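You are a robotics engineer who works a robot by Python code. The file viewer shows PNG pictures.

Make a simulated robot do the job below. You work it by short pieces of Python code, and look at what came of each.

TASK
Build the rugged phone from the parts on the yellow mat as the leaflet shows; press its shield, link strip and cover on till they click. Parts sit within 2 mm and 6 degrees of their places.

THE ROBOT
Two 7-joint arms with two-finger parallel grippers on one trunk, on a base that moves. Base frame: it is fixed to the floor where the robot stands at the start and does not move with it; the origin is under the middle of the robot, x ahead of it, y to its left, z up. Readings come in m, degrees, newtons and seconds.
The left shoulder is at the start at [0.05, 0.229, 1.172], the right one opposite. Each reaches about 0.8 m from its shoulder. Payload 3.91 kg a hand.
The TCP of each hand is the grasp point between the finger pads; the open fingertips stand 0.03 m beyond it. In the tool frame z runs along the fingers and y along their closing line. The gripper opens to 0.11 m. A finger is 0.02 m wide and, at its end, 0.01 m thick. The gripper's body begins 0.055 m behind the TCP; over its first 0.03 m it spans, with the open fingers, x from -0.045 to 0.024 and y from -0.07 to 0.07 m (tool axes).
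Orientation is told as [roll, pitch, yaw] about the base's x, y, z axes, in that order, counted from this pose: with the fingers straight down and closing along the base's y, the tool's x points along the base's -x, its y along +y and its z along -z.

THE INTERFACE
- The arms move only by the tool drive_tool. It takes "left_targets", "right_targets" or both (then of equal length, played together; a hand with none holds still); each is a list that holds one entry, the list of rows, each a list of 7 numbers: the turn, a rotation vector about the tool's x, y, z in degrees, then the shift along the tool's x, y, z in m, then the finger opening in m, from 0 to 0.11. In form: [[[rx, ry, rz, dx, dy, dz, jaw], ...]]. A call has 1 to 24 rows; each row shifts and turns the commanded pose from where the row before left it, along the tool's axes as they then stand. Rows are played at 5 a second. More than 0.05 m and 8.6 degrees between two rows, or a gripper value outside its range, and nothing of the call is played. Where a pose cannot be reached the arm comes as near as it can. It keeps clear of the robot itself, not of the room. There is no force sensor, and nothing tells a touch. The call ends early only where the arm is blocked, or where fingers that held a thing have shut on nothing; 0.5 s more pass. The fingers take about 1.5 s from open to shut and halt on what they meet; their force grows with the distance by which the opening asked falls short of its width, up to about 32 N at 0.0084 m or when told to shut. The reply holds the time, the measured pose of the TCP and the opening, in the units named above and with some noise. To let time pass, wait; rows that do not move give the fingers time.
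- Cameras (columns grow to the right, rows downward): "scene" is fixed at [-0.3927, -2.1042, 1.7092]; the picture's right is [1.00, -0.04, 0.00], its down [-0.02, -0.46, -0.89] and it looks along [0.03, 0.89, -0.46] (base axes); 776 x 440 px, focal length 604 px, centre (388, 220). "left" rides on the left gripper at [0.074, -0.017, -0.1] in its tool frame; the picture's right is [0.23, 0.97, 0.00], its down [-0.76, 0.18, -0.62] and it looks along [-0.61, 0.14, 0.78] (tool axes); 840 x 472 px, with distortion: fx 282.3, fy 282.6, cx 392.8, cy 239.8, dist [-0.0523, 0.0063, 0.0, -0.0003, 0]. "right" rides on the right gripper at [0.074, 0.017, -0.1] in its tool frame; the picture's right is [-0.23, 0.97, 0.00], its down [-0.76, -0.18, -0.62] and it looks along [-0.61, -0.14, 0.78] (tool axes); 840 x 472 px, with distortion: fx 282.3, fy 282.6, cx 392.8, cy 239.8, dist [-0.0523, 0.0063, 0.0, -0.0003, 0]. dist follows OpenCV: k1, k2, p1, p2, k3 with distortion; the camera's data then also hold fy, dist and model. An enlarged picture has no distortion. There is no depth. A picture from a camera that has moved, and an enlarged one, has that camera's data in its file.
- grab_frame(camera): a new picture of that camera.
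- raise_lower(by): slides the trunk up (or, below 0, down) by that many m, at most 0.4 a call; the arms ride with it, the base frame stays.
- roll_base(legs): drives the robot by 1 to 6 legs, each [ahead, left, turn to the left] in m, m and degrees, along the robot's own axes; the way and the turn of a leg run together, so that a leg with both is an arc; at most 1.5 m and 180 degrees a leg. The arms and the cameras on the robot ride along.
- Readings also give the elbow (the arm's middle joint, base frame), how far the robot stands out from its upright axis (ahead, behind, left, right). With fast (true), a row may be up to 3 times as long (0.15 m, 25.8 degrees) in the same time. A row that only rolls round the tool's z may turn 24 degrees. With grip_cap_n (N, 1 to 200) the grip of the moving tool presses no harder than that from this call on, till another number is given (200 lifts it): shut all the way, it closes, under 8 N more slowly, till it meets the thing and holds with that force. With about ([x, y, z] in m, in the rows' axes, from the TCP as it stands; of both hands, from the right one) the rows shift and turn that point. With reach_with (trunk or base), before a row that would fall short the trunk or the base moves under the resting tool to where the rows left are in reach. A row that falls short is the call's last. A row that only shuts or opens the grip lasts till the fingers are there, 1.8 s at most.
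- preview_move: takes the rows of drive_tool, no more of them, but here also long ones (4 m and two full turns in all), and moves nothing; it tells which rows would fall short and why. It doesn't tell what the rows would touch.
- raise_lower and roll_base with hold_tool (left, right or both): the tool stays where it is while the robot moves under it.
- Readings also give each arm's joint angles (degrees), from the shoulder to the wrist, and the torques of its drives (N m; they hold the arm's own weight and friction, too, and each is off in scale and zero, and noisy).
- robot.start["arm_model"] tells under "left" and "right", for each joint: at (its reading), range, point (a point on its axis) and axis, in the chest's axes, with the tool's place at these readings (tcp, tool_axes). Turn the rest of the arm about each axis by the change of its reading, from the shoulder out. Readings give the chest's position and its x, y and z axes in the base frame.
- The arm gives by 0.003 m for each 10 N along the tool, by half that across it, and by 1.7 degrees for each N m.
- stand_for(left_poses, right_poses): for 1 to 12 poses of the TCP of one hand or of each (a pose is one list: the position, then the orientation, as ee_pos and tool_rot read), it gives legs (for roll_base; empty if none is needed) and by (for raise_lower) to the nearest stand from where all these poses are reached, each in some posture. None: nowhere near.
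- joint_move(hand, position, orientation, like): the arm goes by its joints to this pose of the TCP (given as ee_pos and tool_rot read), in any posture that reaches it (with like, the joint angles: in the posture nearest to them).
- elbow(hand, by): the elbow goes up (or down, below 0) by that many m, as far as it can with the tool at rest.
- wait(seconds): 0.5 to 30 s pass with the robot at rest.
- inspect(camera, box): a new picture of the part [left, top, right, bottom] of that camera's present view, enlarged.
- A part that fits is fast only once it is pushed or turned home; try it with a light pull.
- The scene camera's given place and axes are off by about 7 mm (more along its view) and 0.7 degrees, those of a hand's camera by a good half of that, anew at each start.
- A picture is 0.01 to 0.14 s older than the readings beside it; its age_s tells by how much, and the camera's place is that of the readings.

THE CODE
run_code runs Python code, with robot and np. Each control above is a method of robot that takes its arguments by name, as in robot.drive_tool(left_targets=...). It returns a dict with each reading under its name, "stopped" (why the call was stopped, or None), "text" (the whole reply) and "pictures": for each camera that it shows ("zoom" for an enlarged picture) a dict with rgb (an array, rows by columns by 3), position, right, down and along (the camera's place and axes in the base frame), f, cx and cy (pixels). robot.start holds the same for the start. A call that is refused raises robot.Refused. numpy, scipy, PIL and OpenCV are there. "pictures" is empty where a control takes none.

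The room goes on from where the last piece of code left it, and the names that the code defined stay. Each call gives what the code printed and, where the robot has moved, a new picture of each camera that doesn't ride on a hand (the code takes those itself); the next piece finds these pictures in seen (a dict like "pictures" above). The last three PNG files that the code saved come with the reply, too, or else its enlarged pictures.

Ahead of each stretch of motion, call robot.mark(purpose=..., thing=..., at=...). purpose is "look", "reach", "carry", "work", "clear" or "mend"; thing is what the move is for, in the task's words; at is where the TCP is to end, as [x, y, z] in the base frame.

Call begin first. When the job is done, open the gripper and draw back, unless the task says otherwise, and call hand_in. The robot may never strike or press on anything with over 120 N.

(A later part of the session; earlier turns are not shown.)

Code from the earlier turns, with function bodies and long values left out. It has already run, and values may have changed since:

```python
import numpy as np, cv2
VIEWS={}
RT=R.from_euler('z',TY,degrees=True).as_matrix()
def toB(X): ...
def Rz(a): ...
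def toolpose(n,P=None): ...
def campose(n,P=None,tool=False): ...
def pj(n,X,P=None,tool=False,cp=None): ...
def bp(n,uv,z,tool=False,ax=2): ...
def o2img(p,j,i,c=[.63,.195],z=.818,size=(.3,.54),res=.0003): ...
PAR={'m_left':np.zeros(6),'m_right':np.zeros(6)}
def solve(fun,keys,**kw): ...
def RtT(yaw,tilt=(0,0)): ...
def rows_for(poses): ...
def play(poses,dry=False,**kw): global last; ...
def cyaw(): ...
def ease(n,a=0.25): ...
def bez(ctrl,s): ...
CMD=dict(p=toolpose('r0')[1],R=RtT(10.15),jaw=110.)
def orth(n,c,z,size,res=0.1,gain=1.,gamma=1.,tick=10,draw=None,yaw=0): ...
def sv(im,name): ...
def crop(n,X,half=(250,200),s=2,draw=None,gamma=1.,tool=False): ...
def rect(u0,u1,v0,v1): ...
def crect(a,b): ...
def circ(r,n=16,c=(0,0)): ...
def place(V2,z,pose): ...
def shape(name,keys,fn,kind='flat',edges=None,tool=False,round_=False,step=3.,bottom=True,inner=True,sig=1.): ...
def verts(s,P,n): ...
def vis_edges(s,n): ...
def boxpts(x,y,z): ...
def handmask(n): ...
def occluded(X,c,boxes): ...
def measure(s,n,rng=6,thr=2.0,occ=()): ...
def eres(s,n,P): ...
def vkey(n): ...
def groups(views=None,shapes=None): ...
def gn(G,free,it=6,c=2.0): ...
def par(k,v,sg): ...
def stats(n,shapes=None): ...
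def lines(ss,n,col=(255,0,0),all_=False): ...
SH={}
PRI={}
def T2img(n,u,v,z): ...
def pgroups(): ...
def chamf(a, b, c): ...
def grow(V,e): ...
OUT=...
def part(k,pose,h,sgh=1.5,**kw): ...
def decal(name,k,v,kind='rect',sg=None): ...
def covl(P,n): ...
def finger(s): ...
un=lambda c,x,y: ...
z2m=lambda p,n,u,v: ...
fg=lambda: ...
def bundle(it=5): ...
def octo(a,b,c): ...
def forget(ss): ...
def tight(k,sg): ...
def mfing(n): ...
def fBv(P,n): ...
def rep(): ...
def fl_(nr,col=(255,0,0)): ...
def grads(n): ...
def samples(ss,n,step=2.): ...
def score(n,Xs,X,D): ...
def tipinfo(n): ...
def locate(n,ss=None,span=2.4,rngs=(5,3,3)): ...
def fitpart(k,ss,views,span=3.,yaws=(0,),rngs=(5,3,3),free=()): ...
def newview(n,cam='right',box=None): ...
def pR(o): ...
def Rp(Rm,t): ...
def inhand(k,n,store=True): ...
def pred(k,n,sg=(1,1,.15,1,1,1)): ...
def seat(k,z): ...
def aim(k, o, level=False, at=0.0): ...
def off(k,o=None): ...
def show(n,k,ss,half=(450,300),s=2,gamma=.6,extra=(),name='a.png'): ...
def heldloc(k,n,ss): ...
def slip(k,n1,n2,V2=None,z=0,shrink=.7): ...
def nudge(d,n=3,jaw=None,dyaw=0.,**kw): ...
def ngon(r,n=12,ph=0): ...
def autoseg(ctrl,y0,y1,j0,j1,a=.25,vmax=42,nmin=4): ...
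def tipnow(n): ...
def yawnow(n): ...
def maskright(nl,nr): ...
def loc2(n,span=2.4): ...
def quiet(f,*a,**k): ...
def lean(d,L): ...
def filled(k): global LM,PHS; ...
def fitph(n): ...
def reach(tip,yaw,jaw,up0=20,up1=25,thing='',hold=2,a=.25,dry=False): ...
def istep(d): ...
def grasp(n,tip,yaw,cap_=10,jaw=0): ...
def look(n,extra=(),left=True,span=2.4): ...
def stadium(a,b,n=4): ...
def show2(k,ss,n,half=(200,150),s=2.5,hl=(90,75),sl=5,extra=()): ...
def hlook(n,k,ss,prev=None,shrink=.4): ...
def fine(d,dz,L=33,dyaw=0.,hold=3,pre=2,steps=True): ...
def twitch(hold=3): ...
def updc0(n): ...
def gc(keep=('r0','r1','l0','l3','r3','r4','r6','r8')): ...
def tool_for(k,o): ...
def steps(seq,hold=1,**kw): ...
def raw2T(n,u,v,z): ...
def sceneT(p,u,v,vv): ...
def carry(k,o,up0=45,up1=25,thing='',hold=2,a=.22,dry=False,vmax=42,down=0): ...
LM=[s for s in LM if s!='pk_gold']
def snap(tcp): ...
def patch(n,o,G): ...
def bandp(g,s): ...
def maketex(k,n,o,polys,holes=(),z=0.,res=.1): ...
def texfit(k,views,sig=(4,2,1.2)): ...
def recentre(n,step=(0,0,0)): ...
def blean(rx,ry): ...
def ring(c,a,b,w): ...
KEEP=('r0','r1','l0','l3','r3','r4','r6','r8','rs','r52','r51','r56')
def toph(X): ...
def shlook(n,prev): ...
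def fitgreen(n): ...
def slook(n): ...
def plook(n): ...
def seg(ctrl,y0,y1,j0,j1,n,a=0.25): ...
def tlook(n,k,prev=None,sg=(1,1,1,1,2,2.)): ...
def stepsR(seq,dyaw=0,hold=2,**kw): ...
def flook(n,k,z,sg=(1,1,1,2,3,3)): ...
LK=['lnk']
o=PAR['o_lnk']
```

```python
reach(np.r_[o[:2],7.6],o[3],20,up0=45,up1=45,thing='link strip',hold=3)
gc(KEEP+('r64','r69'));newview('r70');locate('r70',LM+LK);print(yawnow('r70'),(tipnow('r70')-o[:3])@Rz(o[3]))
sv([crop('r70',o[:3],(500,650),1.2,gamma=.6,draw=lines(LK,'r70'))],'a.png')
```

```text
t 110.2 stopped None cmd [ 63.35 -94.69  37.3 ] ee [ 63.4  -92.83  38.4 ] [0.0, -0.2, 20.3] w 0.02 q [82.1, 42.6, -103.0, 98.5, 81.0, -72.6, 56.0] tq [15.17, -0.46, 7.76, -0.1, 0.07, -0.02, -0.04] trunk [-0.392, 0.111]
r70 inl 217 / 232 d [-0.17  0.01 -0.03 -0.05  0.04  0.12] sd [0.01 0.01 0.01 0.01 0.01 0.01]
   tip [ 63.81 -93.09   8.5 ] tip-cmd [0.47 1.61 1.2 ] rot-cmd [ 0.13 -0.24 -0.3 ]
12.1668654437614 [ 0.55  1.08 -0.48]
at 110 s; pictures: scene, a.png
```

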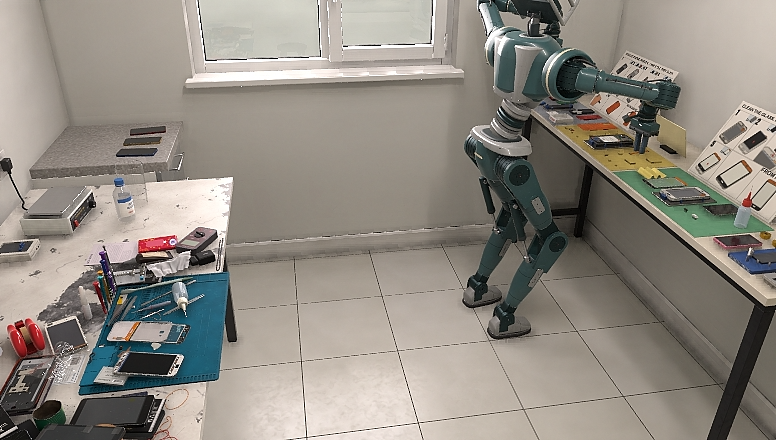

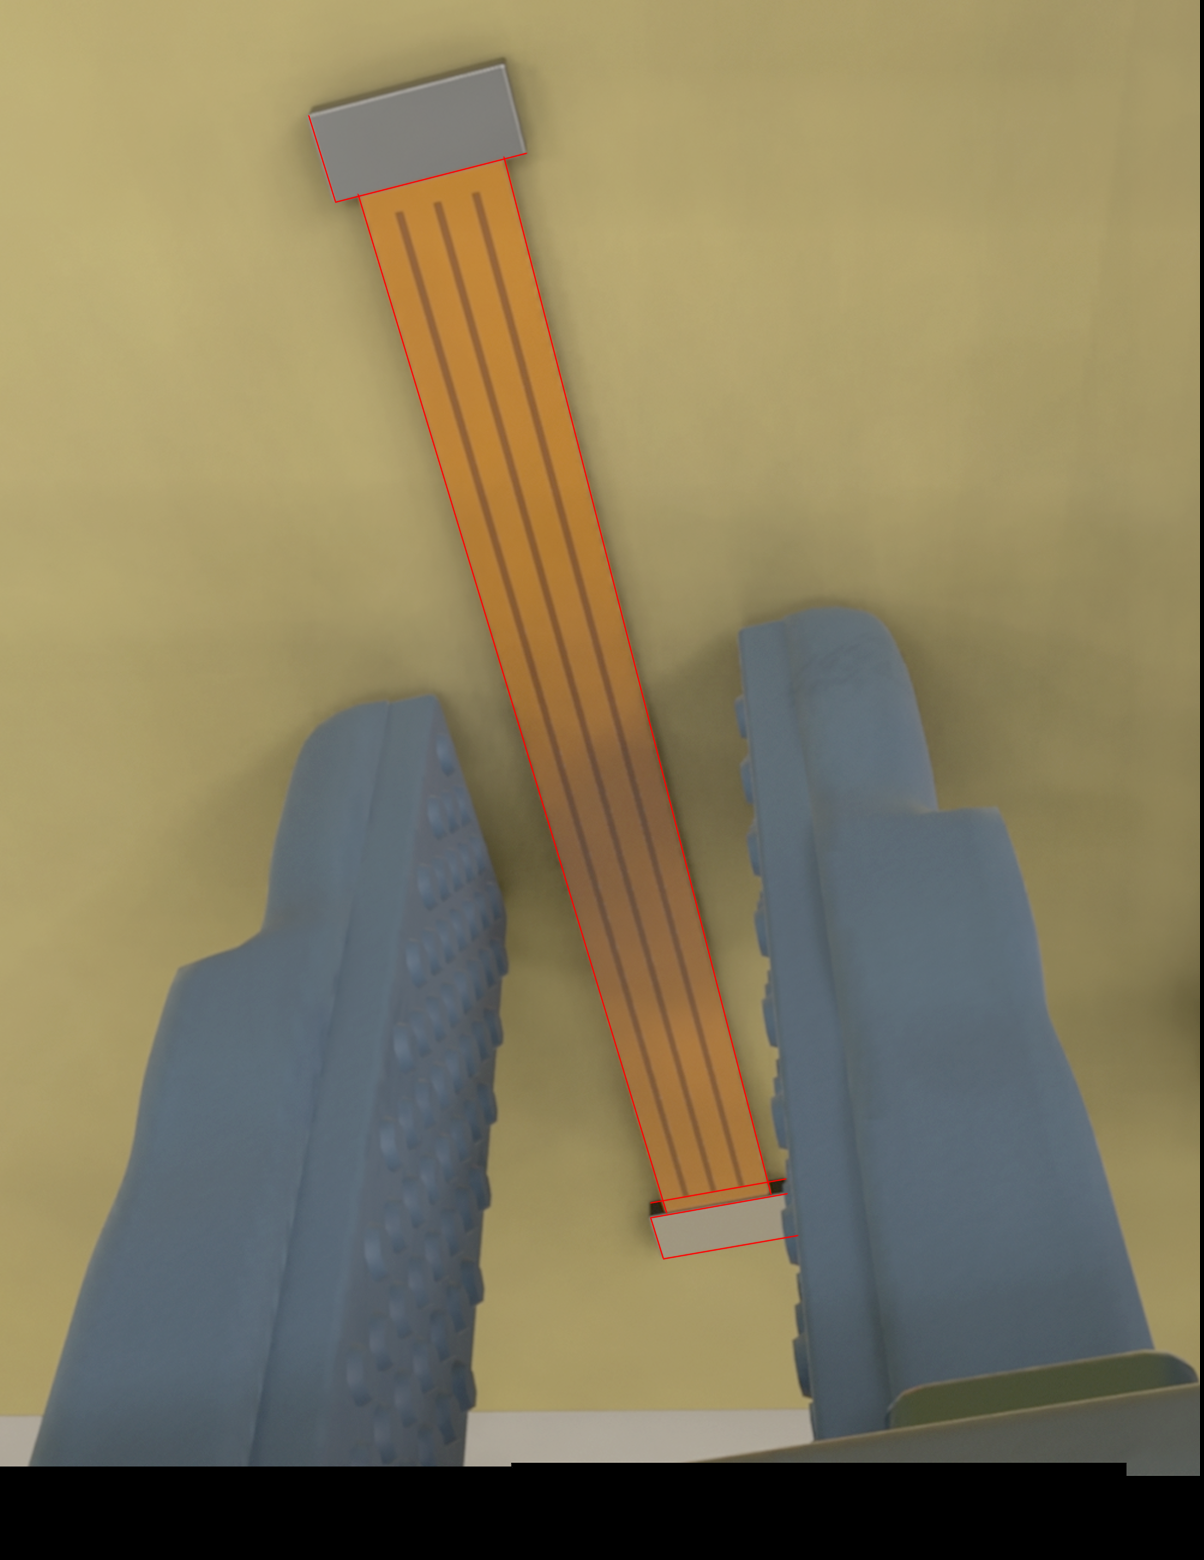

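```python
fitpart('lnk',LK,['r70','r1','r0','r56','r64'],span=0,rngs=(3,3),free=['h_lnk','lnk_c'])
for i in(-1,0,1):
    decal('lnk_s%d'%(i+1),'lnk',[0,2.4*i,.03,83,.55],sg=[.2,.2,.03,.5,.15]);SH['lnk_s%d'%(i+1)]['edges']=[0,2];SH['lnk_s%d'%(i+1)]['step']=5.
LK2=LK+['lnk_s0','lnk_s1','lnk_s2']
fitpart('lnk',LK2,['r70','r56','r64'],span=0,rngs=(3,3),free=['lnk_s0','lnk_s1','lnk_s2'])
p=CMD['p']+np.array([0,-.6,-1.25])@RT
play([(p,CMD['R'],20),(p,CMD['R'],16),(p,CMD['R'],0)],grip_cap_n=10)
newview('r71');locate('r71',LM)
par('o_lnk',PAR['o_lnk'],(1,1,1,2,3,3));fitpart('lnk',LK2,['r71'],span=1.2,yaws=(-.6,-.3,0,.3),rngs=(4,3,3));inhand('lnk','r71')
sv([crop('r71',o[:3],(500,650),1.2,gamma=.6,draw=lines(LK,'r71'))],'a.png')
```

```text
lnk [ 63.53 -94.26   8.97  12.46   0.     0.  ] sd [0.01 0.01 0.03 0.01 0.   0.  ] [{'lnk': (53, 54), 'lnk_c0': (5, 6), 'lnk_c2': (12, 13)}, {'lnk': (27, 27), 'lnk_c0': (8, 8), 'lnk_c2': (6, 6)}, {'lnk': (54, 54), 'lnk_c0': (6, 6), 'lnk_c2': (5, 6)}, {'lnk': (8, 8), 'lnk_c2': (13, 16)}, {'lnk': (32, 32), 'lnk_c2': (13, 16)}] {'h_lnk': array([0.7 , 0.05]), 'lnk_c': array([44.98,  4.98, 11.89,  0.26, -1.61])}
lnk [ 63.55 -94.26   8.92  12.46   0.     0.  ] sd [0.01 0.   0.03 0.   0.   0.  ] [{'lnk': (52, 54), 'lnk_c0': (5, 6), 'lnk_c2': (12, 13), 'lnk_s0': (32, 32), 'lnk_s1': (32, 32), 'lnk_s2': (32, 32)}, {'lnk': (8, 8), 'lnk_c2': (13, 16), 'lnk_s0': (10, 10), 'lnk_s1': (12, 12), 'lnk_s2': (13, 13)}, {'lnk': (32, 32), 'lnk_c2': (13, 16), 'lnk_s0': (16, 16), 'lnk_s1': (18, 18), 'lnk_s2': (20, 20)}] {'lnk_s0': array([ 0.  , -2.46,  0.03, 83.  ,  0.51]), 'lnk_s1': array([ 0.  , -0.06,  0.02, 83.  ,  0.51]), 'lnk_s2': array([-0.  ,  2.34,  0.02, 83.  ,  0.51])}
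t 111.8 stopped None cmd [ 63.26 -95.29  36.05] ee [ 63.06 -93.08  36.1 ] [0.0, -0.1, 20.3] w 0.0079 q [82.0, 42.7, -103.1, 98.5, 80.9, -72.5, 55.9] tq [15.72, -0.21, 7.82, -0.07, 0.05, 0.01, -0.01] trunk [-0.392, 0.111]
r71 inl 148 / 158 d [-0.72 -0.73  1.06 -0.04 -0.07 -0.03] sd [0.02 0.01 0.02 0.01 0.02 0.01]
   tip [ 63.49 -94.15   7.39] tip-cmd [0.23 1.14 1.34] rot-cmd [ 0.12 -0.26 -0.3 ]
lnk [ 63.59 -93.92  10.11  12.3   -2.59  -1.87] sd [0.06 0.05 0.37 0.08 0.94 0.55] [{'lnk': (23, 23), 'lnk_c0': (7, 7), 'lnk_s0': (23, 23), 'lnk_s1': (18, 18), 'lnk_s2': (14, 14)}] {}
   in hand [-0.16  0.2  -2.72  0.14 -2.98 -1.  ]
at 112 s; pictures: scene, a.png
```

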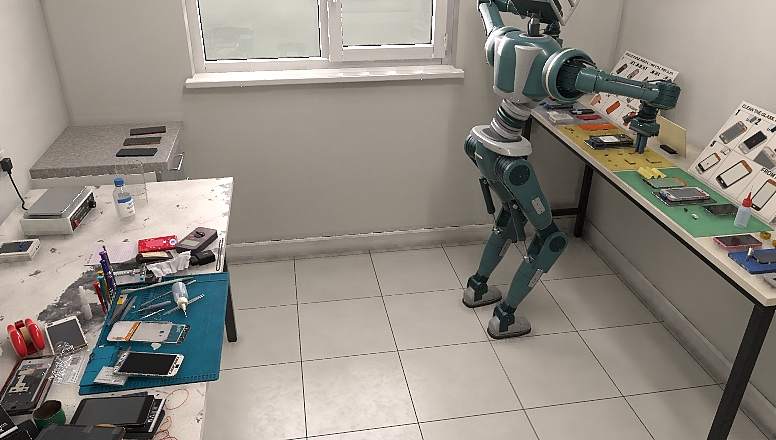

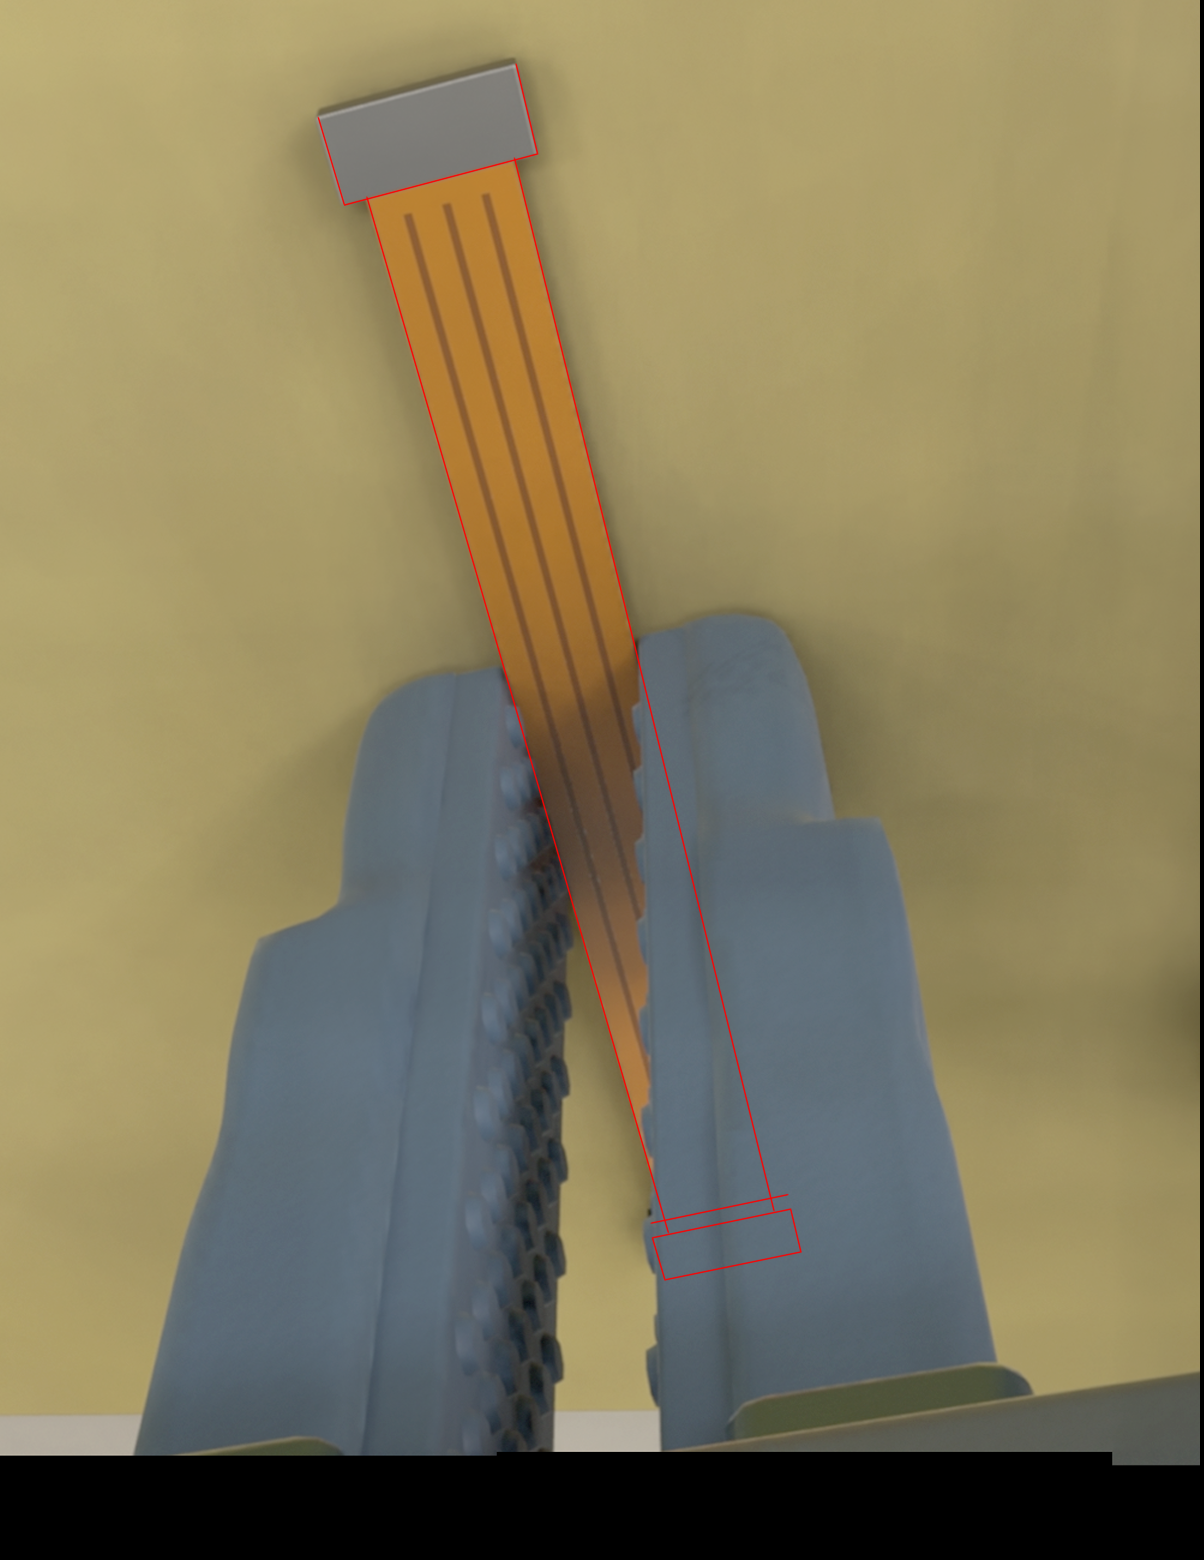

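```python
par('o_lnk',[63.55,-94.2,8.95,12.3,0,0],(1,1,.1,2,.3,.1));fitpart('lnk',LK2,['r71'],span=0,rngs=(5,3,3));inhand('lnk','r71')
ph_=PAR['ph'].copy();PAR['ph'][:]=[-6.07,8.33,32.2,-.57];g=PAR['o_green'];PAR['cG']=toph(g[:3]+pR(g)@[-13.55,18,0]);PAR['ph'][:]=ph_
def lseat(z):
    m=(PAR['cG']+PAR['cB'])/2;d=PAR['cG']-PAR['cB'];return np.r_[place(m[None,:2],z,PAR['ph'])[0],PAR['ph'][3]+np.degrees(np.arctan2(d[1],d[0])),0,0]
for nm in('cG','cB'):
    PRI[nm]=(PAR[nm].copy(),np.array([.3,.3,1e-4]))
    shape(nm,[nm,'ph'],lambda P,n,nm=nm:(place(crect(5.15,12.15)+P[nm][:2],P[nm][2]+.2,P['ph']),None),step=2.);SH[nm]['static']=True
print(PAR['cG'],PAR['cB'],lseat(4))
carry('lnk',lseat(4),up0=60,up1=30,thing='link strip',dry=True,hold=3,vmax=28)
```

```text
lnk [ 63.59 -94.07   9.15  12.1   -0.79   0.03] sd [0.03 0.01 0.09 0.02 0.26 0.1 ] [{'lnk': (20, 23), 'lnk_c0': (6, 6), 'lnk_s0': (23, 23), 'lnk_s1': (19, 19), 'lnk_s2': (14, 14)}] {}
   in hand [-0.13  0.06 -1.77 -0.07 -0.82  0.48]
[36.37  7.72 -0.79] [-54.16   8.07  -0.89] [-14.48  16.24  36.2   -0.86   0.     0.  ]
want [613.29 209.   879.43] -0.7971837142348395
[[ 63.3 -95.3  39.6  12.2   0. ]
 [ 62.9 -94.8  49.7  11.4   0. ]
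 [ 59.8 -90.3  64.   10.1   0. ]
 [ 51.8 -79.   75.4   8.7   0. ]
 [ 39.3 -61.2  82.6   7.2   0. ]
 [ 24.3 -39.8  85.7   5.8   0. ]
 [  9.2 -18.3  85.2   4.4   0. ]
 [ -3.3  -0.5  81.5   3.    0. ]
 [-11.3  10.8  75.7   1.6   0. ]
 [-14.4  15.2  69.2   0.3   0. ]
 [-14.8  15.8  65.4  -0.5   0. ]
 [-14.8  15.8  64.1  -0.8   0. ]
 [-14.8  15.8  64.1  -0.8   0. ]
 [-14.8  15.8  64.1  -0.8   0. ]
 [-14.8  15.8  64.1  -0.8   0. ]]
every row is in reach
at 112 s; pictures: scene
```

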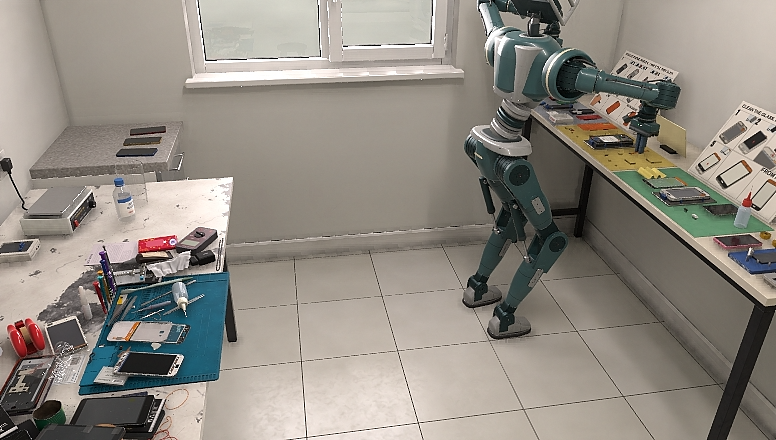

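```python
print(campose('l3')[1],toolpose('l3')[1])
carry('lnk',lseat(4),up0=60,up1=30,thing='link strip',hold=3,vmax=28)
def leftview(n,occ=()):
    l='l'+n[1:];newview(l,'left');PAR['v_'+l]=PAR['v_l3'].copy();PRI['v_'+l]=(PAR['v_l3'].copy(),np.array([.3,.3,.3,.05,.05,.05]));maskright(l,n)
    VIEWS[l]['occ']=[pj(l,verts(s,PAR,l)) for s in occ];locate(l,span=0,rngs=(3,3));return l
def llook(n,held=True,z=None):
    if held: hlook(n,'lnk',LK);PRI['o_lnk']=(PAR['o_lnk'].copy(),np.array([.5,.5,.5,.5,1,1.]))
    else:
        par('o_lnk',np.r_[PAR['o_lnk'][:2],32.2+z,PAR['o_lnk'][3],0,0],(1,1,1,1,1,1))
        newview(n);VIEWS[n]['occ']=[pj(n,verts(s,PAR,n)) for s in LK];quiet(locate,n,LM);fitph(n);locate(n,LM,span=0,rngs=(3,))
    l=leftview(n,LK);fitpart('lnk',LK2,[n,l],span=0,rngs=(5,3,3));s=lseat(0);m=PAR['o_lnk'];print('off',m-s)
    for i,c in((1,'cG'),(-1,'cB')): print(c,toph(m[:3]+pR(m)@[45*i,0,0])-np.r_[PAR[c][:2],0])
    return l
def lshow(n,dr=True):
    l='l'+n[1:];m=PAR['o_lnk']
    sv([crop(v,m[:3]+pR(m)@[d,0,0],h,s,gamma=.6,draw=lines(LK,v)+lines(['cG','cB'],v,(0,255,0)) if dr else None) for v,d,h,s in((n,-43,(160,130),2.5),(l,-43,(70,80),4),(l,43,(56,64),5))],'a.png')
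llook('r72');lshow('r72')
```

```text
[-234.54  317.62  373.04] [-168.67  347.06  276.73]
want [613.29 209.   879.43] -0.7971837142348395
t 114.9 stopped None cmd [-14.76  15.76  64.13] ee [-13.41  15.92  63.2 ] [0.0, 0.2, 7.3] w 0.0078 q [83.7, 27.8, -101.3, 106.3, 80.5, -78.1, 91.0] tq [15.41, -0.63, 7.92, -0.03, -0.02, -0.01, -0.01] trunk [-0.392, 0.111]
   ph [-5.69  8.22 32.2  -0.62]
r72 inl 245 / 276 d [-0.43 -0.04  0.4   0.01 -0.05  0.06] sd [0.01 0.01 0.01 0.01 0.01 0.  ]
   tip [-14.08  15.96  34.06] tip-cmd [ 0.68  0.2  -0.07] rot-cmd [-0.01  0.09  0.02]
   base [613.88 208.85 879.06] cmd [613.19 208.55 879.13] act-aim [ 0.88 -0.15  0.06]
l72 inl 365 / 386 d [-0.62  0.16 -0.05  0.    0.08  0.04] sd [0.06 0.05 0.09 0.01 0.01 0.01]
lnk [-14.03  16.11  36.31  -0.75  -2.79   0.47] sd [0.01 0.01 0.01 0.01 0.19 0.03] [{'lnk': (16, 22), 'lnk_c0': (6, 7), 'lnk_s0': (23, 23), 'lnk_s1': (19, 19), 'lnk_s2': (14, 14)}, {'lnk': (11, 11), 'lnk_c0': (7, 8), 'lnk_c2': (8, 8), 'lnk_s0': (12, 12), 'lnk_s1': (16, 16), 'lnk_s2': (16, 16)}] {}
off [ 0.47 -0.1   4.11  0.1  -2.79  0.47]
cG [ 0.2  -0.02  3.77]
cB [ 0.73 -0.17  4.45]
at 115 s; pictures: scene, a.png
```

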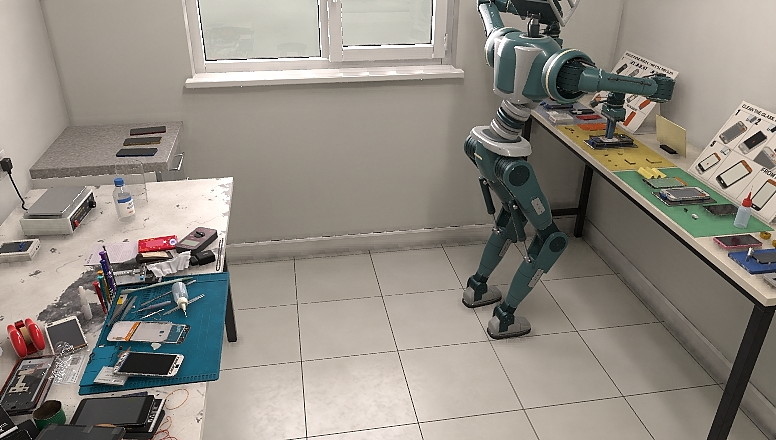

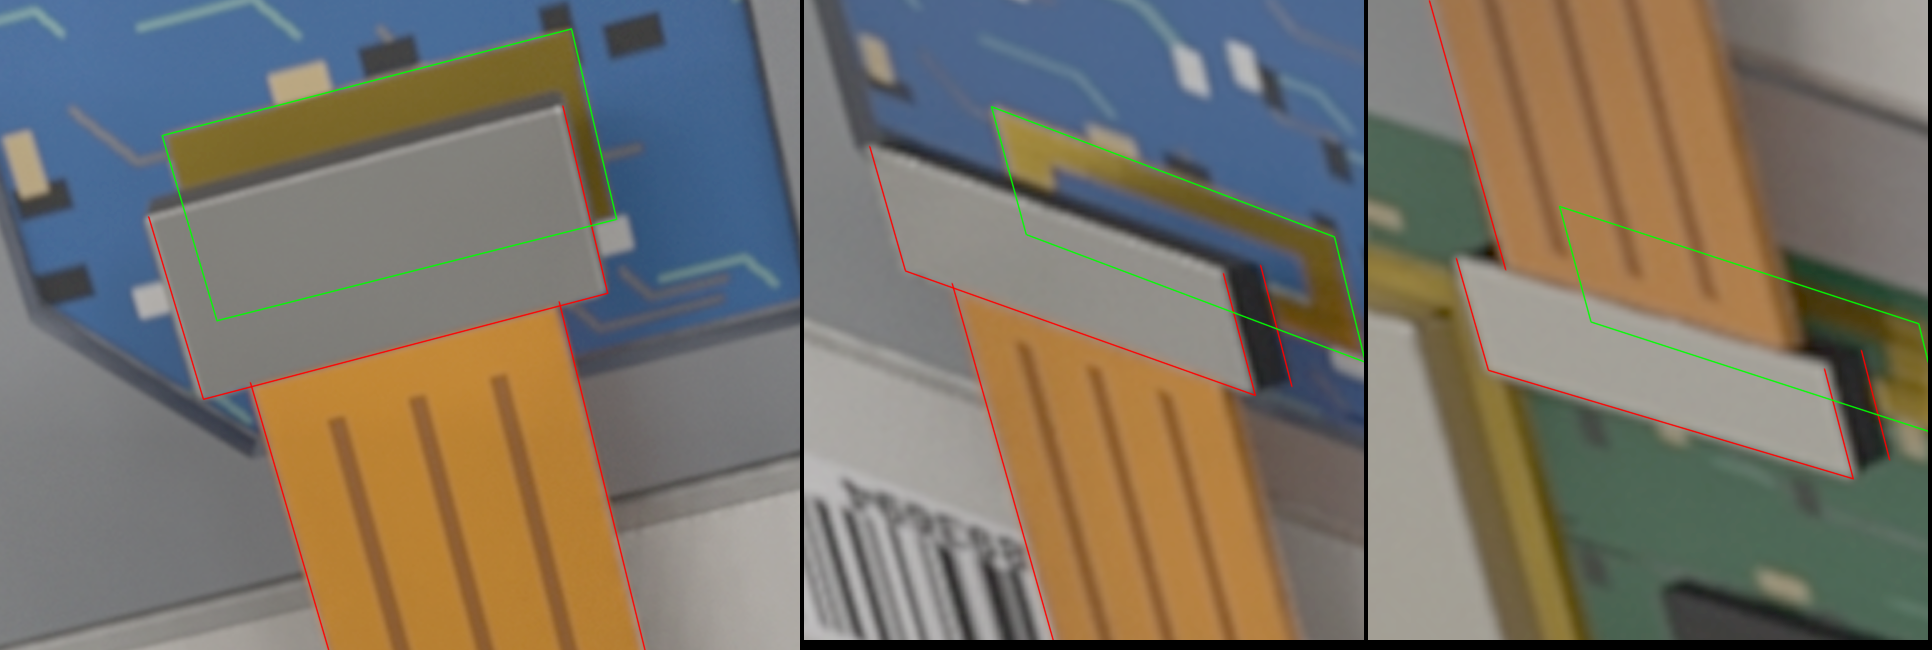

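```python
inhand('lnk','r72')
steps([(0,0,-2.2)],hold=2)
llook('r73');inhand('lnk','r73');lshow('r73')
```

```text
in hand [-0.04  0.15 -2.25  0.03 -2.79  0.34]
t 115.6 stopped None cmd [-14.76  15.76  61.93] ee [-14.87  16.33  61.7 ] [0.0, 0.2, 7.3] w 0.0078 q [83.5, 27.8, -101.4, 106.2, 80.3, -77.9, 91.0] tq [15.53, -0.86, 7.72, 0.04, 0.01, 0.0, -0.01] trunk [-0.392, 0.111]
   ph [-5.69  8.21 32.2  -0.62]
r73 inl 248 / 273 d [ 0.36 -0.06  0.15  0.04  0.03 -0.02] sd [0.01 0.01 0.01 0.01 0.01 0.  ]
   tip [-14.17  15.95  32.19] tip-cmd [0.59 0.19 0.26] rot-cmd [-0.02  0.06  0.03]
   base [613.78 208.83 877.19] cmd [613.19 208.55 876.93] act-aim [ 0.78 -0.17  0.19]
l73 inl 360 / 385 d [-0.64  0.16  0.    0.    0.07  0.05] sd [0.06 0.05 0.09 0.01 0.01 0.01]
lnk [-14.13  16.1   34.43  -0.73  -2.95   0.47] sd [0.01 0.01 0.01 0.01 0.19 0.03] [{'lnk': (19, 22), 'lnk_c0': (6, 7), 'lnk_s0': (23, 23), 'lnk_s1': (19, 19), 'lnk_s2': (14, 14)}, {'lnk': (11, 11), 'lnk_c0': (8, 8), 'lnk_c2': (8, 8), 'lnk_s0': (12, 12), 'lnk_s1': (16, 16), 'lnk_s2': (16, 16)}] {}
off [ 0.37 -0.1   2.23  0.11 -2.95  0.47]
cG [ 0.11 -0.02  1.89]
cB [ 0.64 -0.18  2.57]
   in hand [-0.04  0.15 -2.24  0.03 -2.94  0.37]
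at 116 s; pictures: scene, a.png
```

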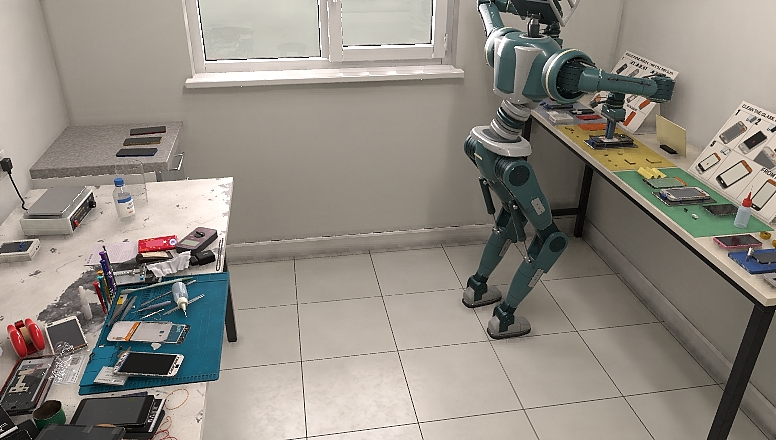

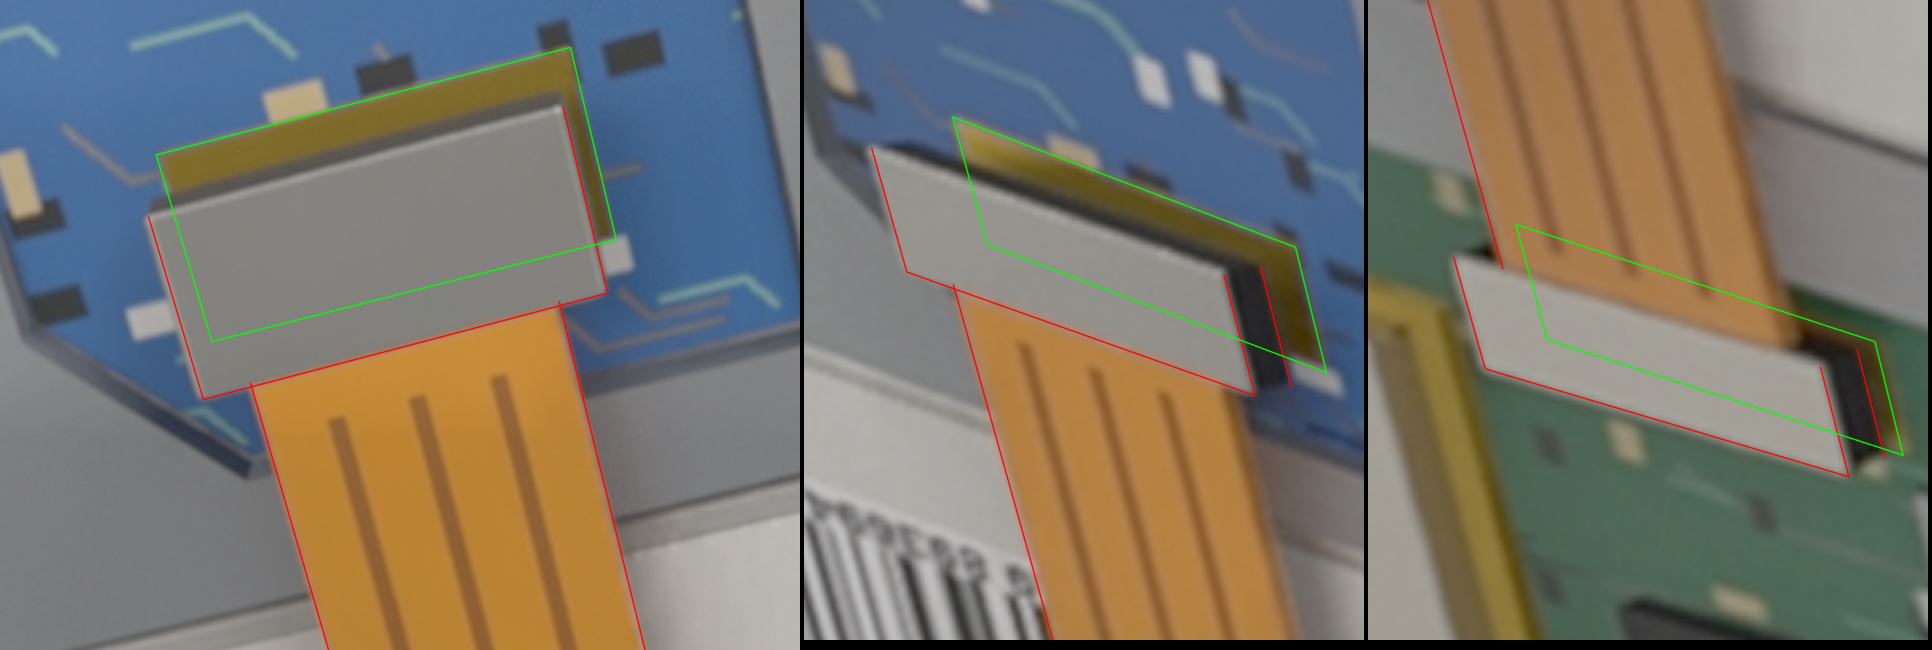

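```python
p=CMD['p'].copy();Rm=CMD['R'];robot.mark(purpose='work',thing='link strip',at=list(toB(p+[0,0,5.5])))
play([(p,Rm,15),(p+[0,0,3],Rm,15),(p+[0,0,5.5],Rm,15)])
llook('r74',held=False,z=1.9);lshow('r74')
```

```text
t 116.7 stopped None cmd [-14.76  15.76  67.43] ee [-14.92  16.74  66.8 ] [0.0, 0.2, 7.3] w 0.0148 q [84.0, 27.9, -100.9, 106.6, 80.8, -78.4, 91.1] tq [15.9, -0.25, 7.96, 0.1, 0.11, -0.06, -0.01] trunk [-0.392, 0.111]
   ph [-5.69  8.21 32.2  -0.62]
r74 inl 248 / 273 d [-0.63 -0.08  0.23  0.02 -0.01  0.02] sd [0.01 0.01 0.01 0.01 0.01 0.  ]
   tip [-14.18  16.17  37.76] tip-cmd [0.58 0.41 0.32] rot-cmd [0.01 0.04 0.04]
l74 inl 365 / 383 d [-0.62  0.15 -0.    0.    0.08  0.04] sd [0.06 0.05 0.09 0.01 0.01 0.01]
lnk [-14.67  16.16  34.45  -0.79   0.47  -0.03] sd [0.01 0.   0.01 0.01 0.17 0.02] [{'lnk': (35, 43), 'lnk_c0': (5, 6), 'lnk_c2': (5, 6), 'lnk_s0': (32, 32), 'lnk_s1': (31, 31), 'lnk_s2': (25, 25)}, {'lnk': (12, 14), 'lnk_c0': (7, 8), 'lnk_c2': (8, 8), 'lnk_s0': (15, 15), 'lnk_s1': (16, 16), 'lnk_s2': (14, 14)}] {}
off [-0.17 -0.05  2.25  0.06  0.47 -0.03]
cG [-0.44 -0.    2.26]
cB [ 0.09 -0.1   2.23]
at 117 s; pictures: scene, a.png
```

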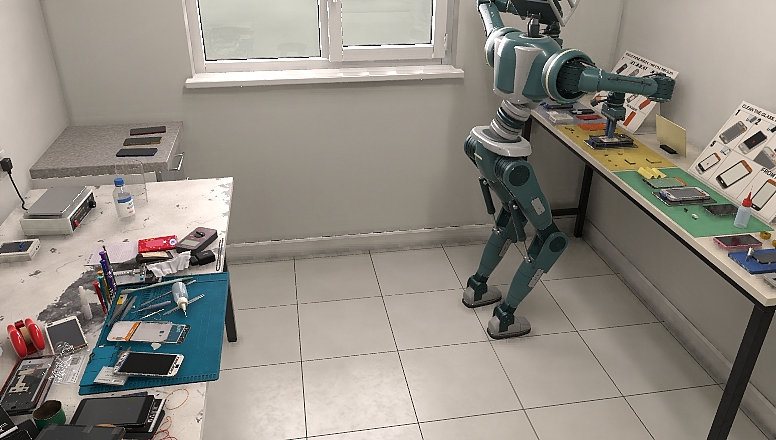

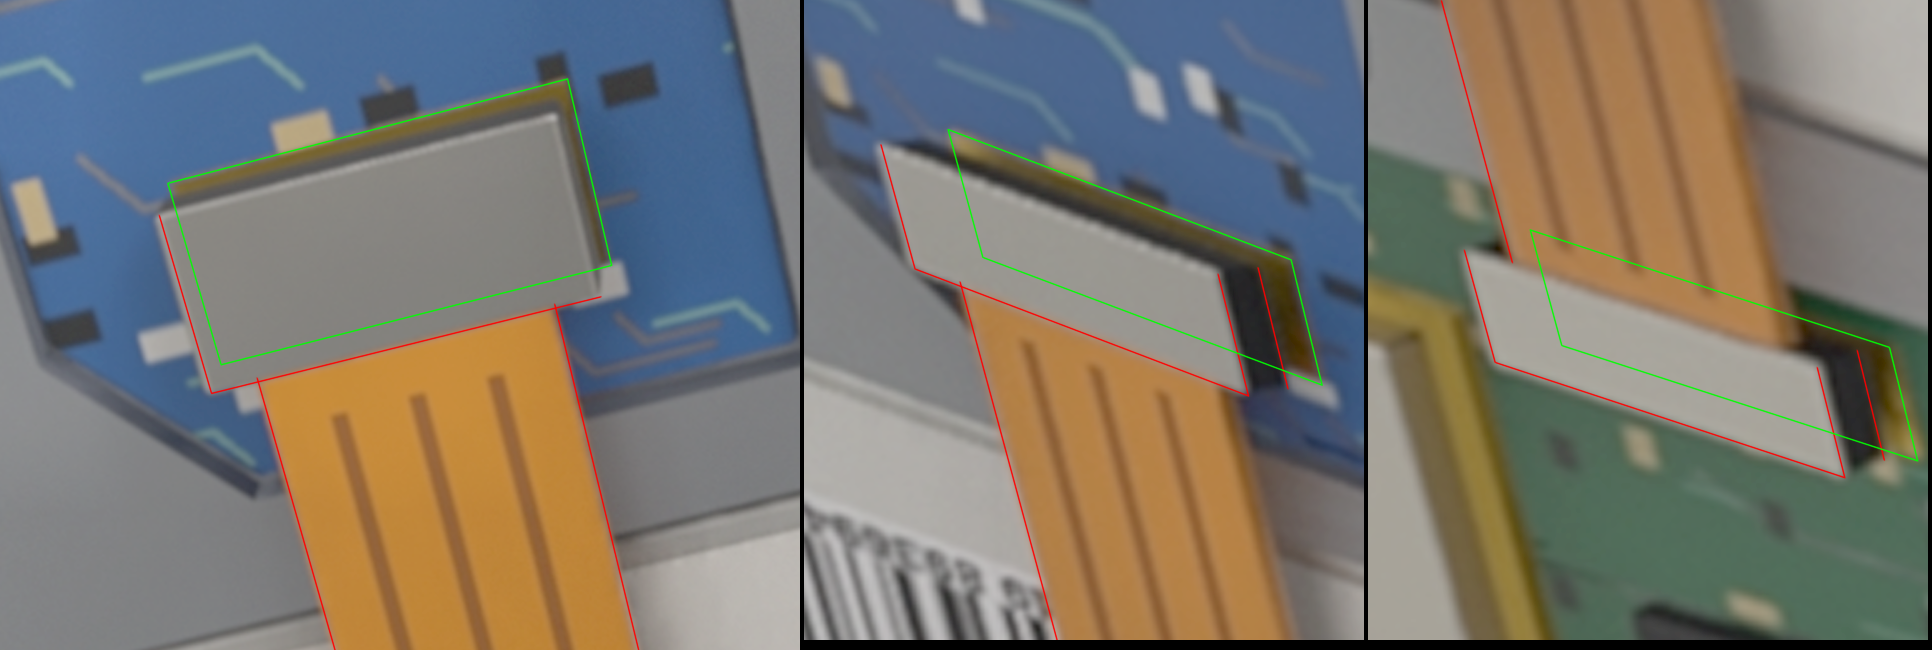

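```python
p=CMD['p'].copy();Rm=CMD['R'];robot.mark(purpose='work',thing='link strip',at=list(toB(p-[0,0,10.5])))
play([(p,Rm,0)]+[(p-[0,0,d],Rm,0) for d in(2,4,6,7.8,9.3,10.5,10.5)])
llook('r75',held=False,z=1.1);lshow('r75')
```

```text
t 119.1 stopped None cmd [-14.76  15.76  56.93] ee [-13.88  16.19  62.9 ] [0.0, -0.1, 7.3] w 0.0001 q [83.4, 27.8, -101.1, 106.2, 80.2, -78.1, 91.0] tq [11.48, -1.64, 4.28, -0.66, -0.09, 0.52, 0.0] trunk [-0.392, 0.111]
   ph [-5.67  8.25 32.2  -0.63]
r75 inl 260 / 292 d [-0.12  0.41  0.08  0.09 -0.06  0.04] sd [0.01 0.01 0.01 0.   0.01 0.  ]
   tip [-14.19  16.12  33.15] tip-cmd [0.57 0.36 6.21] rot-cmd [ 0.01 -0.07  0.04]
l75 inl 365 / 393 d [-1.25 -0.03  0.1   0.02  0.04  0.04] sd [0.06 0.05 0.09 0.01 0.01 0.01]
lnk [-14.6   16.02  33.15  -0.74  -0.04  -0.08] sd [0.01 0.02 0.02 0.03 0.27 0.03] [{'lnk': (1, 20), 'lnk_c0': (5, 6), 'lnk_s0': (6, 12), 'lnk_s1': (6, 12), 'lnk_s2': (6, 12)}, {'lnk': (3, 13), 'lnk_c0': (5, 8), 'lnk_c2': (5, 8), 'lnk_s0': (8, 16), 'lnk_s1': (8, 16), 'lnk_s2': (9, 18)}] {}
off [-0.12 -0.23  0.95  0.12 -0.04 -0.08]
cG [-0.38 -0.13  1.01]
cB [ 0.14 -0.32  0.89]
at 119 s; pictures: scene, a.png
```

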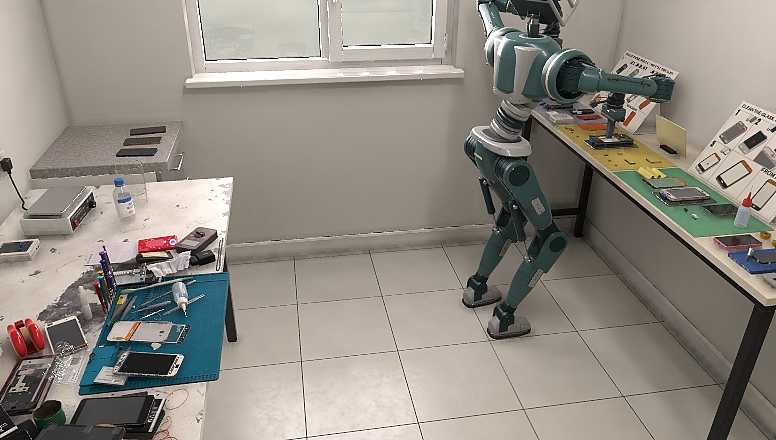

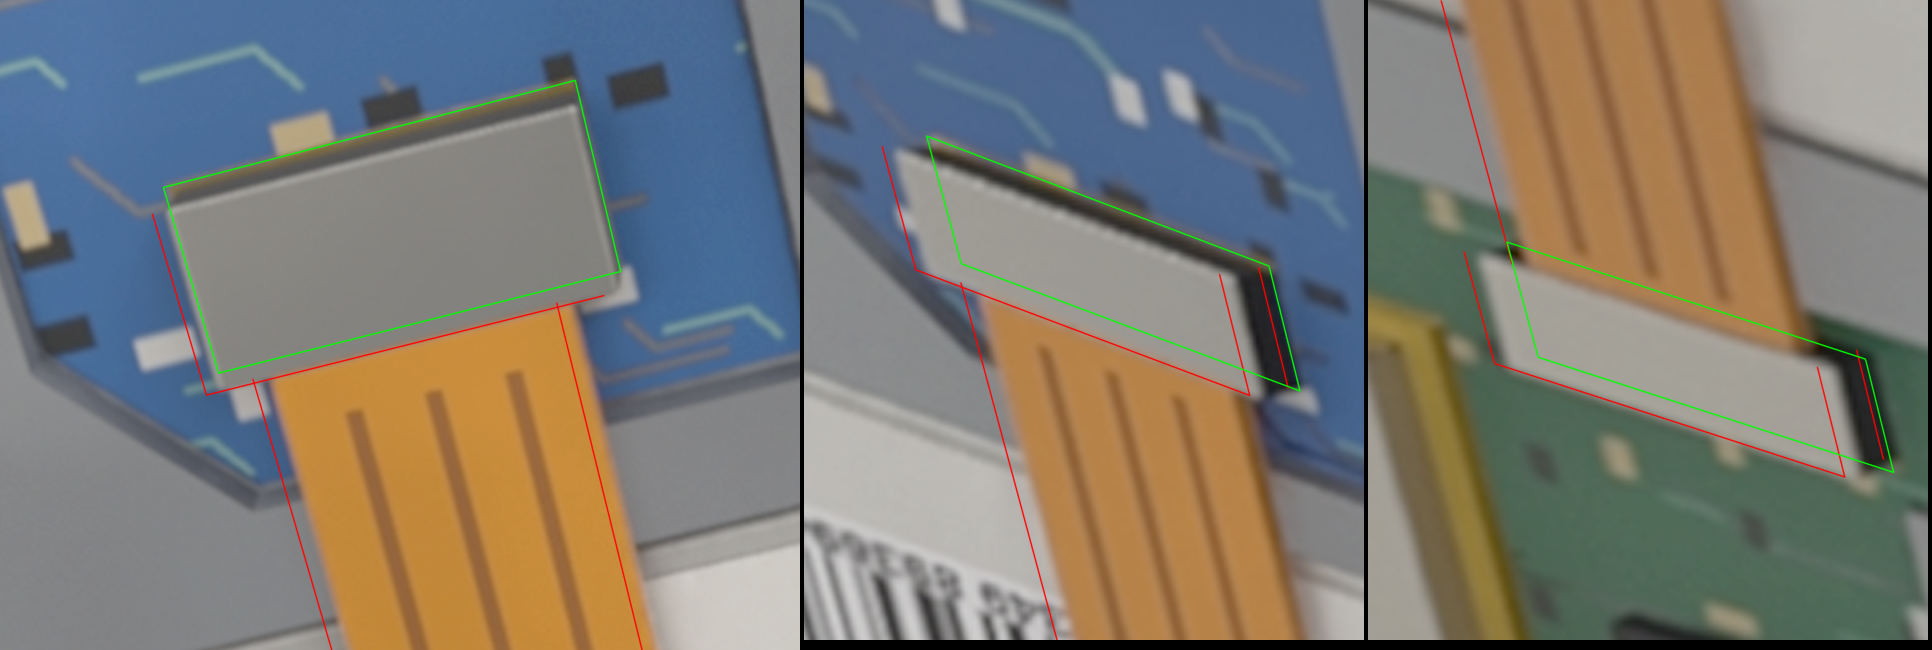

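```python
p=CMD['p'].copy();Rm=CMD['R'];robot.mark(purpose='clear',thing='link strip',at=list(toB(p+[6,4,34])))
play([(p+d,Rm,j) for d,j in(([0,0,4],0),([0,0,11],0),([1,.5,19],14),([3,2,27],28),([5,3.3,32],42),([6,4,34],56))])
PAR['o_lnk'][1]+=.45
llook('r76',held=False,z=1.);lshow('r76')
sv([orth('r76',(-5,8),32.2,(175,95),res=.11,gamma=.6),orth('l76',(-5,8),32.2,(175,95),res=.11,gamma=.6)],'b.png')
```

```text
t 120.6 stopped None cmd [-8.76 19.76 90.93] ee [-9.51 21.43 91.4 ] [-0.1, 0.0, 7.2] w 0.0564 q [85.8, 27.5, -98.6, 106.1, 83.4, -81.0, 90.3] tq [16.02, -0.21, 8.26, -0.43, 0.07, 0.01, -0.05] trunk [-0.392, 0.111]
   ph [-5.8   8.31 32.2  -0.63]
r76 inl 414 / 430 d [ 0.06 -0.17 -0.09 -0.01 -0.06 -0.05] sd [0.01 0.01 0.01 0.   0.01 0.  ]
   tip [-8.29 20.41 61.02] tip-cmd [0.47 0.65 0.09] rot-cmd [-0.06 -0.06  0.  ]
l76 inl 369 / 386 d [-0.62  0.2   0.03  0.01  0.07  0.04] sd [0.06 0.04 0.09 0.01 0.01 0.01]
lnk [-14.68  16.5   33.22  -0.78   0.8   -0.04] sd [0.01 0.   0.01 0.01 0.15 0.02] [{'lnk': (49, 54), 'lnk_c0': (5, 6), 'lnk_c2': (12, 16), 'lnk_s0': (32, 32), 'lnk_s1': (32, 32), 'lnk_s2': (32, 32)}, {'lnk': (20, 22), 'lnk_c0': (7, 8), 'lnk_s0': (25, 25), 'lnk_s1': (24, 24), 'lnk_s2': (24, 24)}] {}
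off [-0.07  0.21  1.02  0.07  0.8  -0.04]
cG [-0.33  0.26  1.05]
cB [0.19 0.15 1.  ]
at 121 s; pictures: scene, a.png, b.png
```

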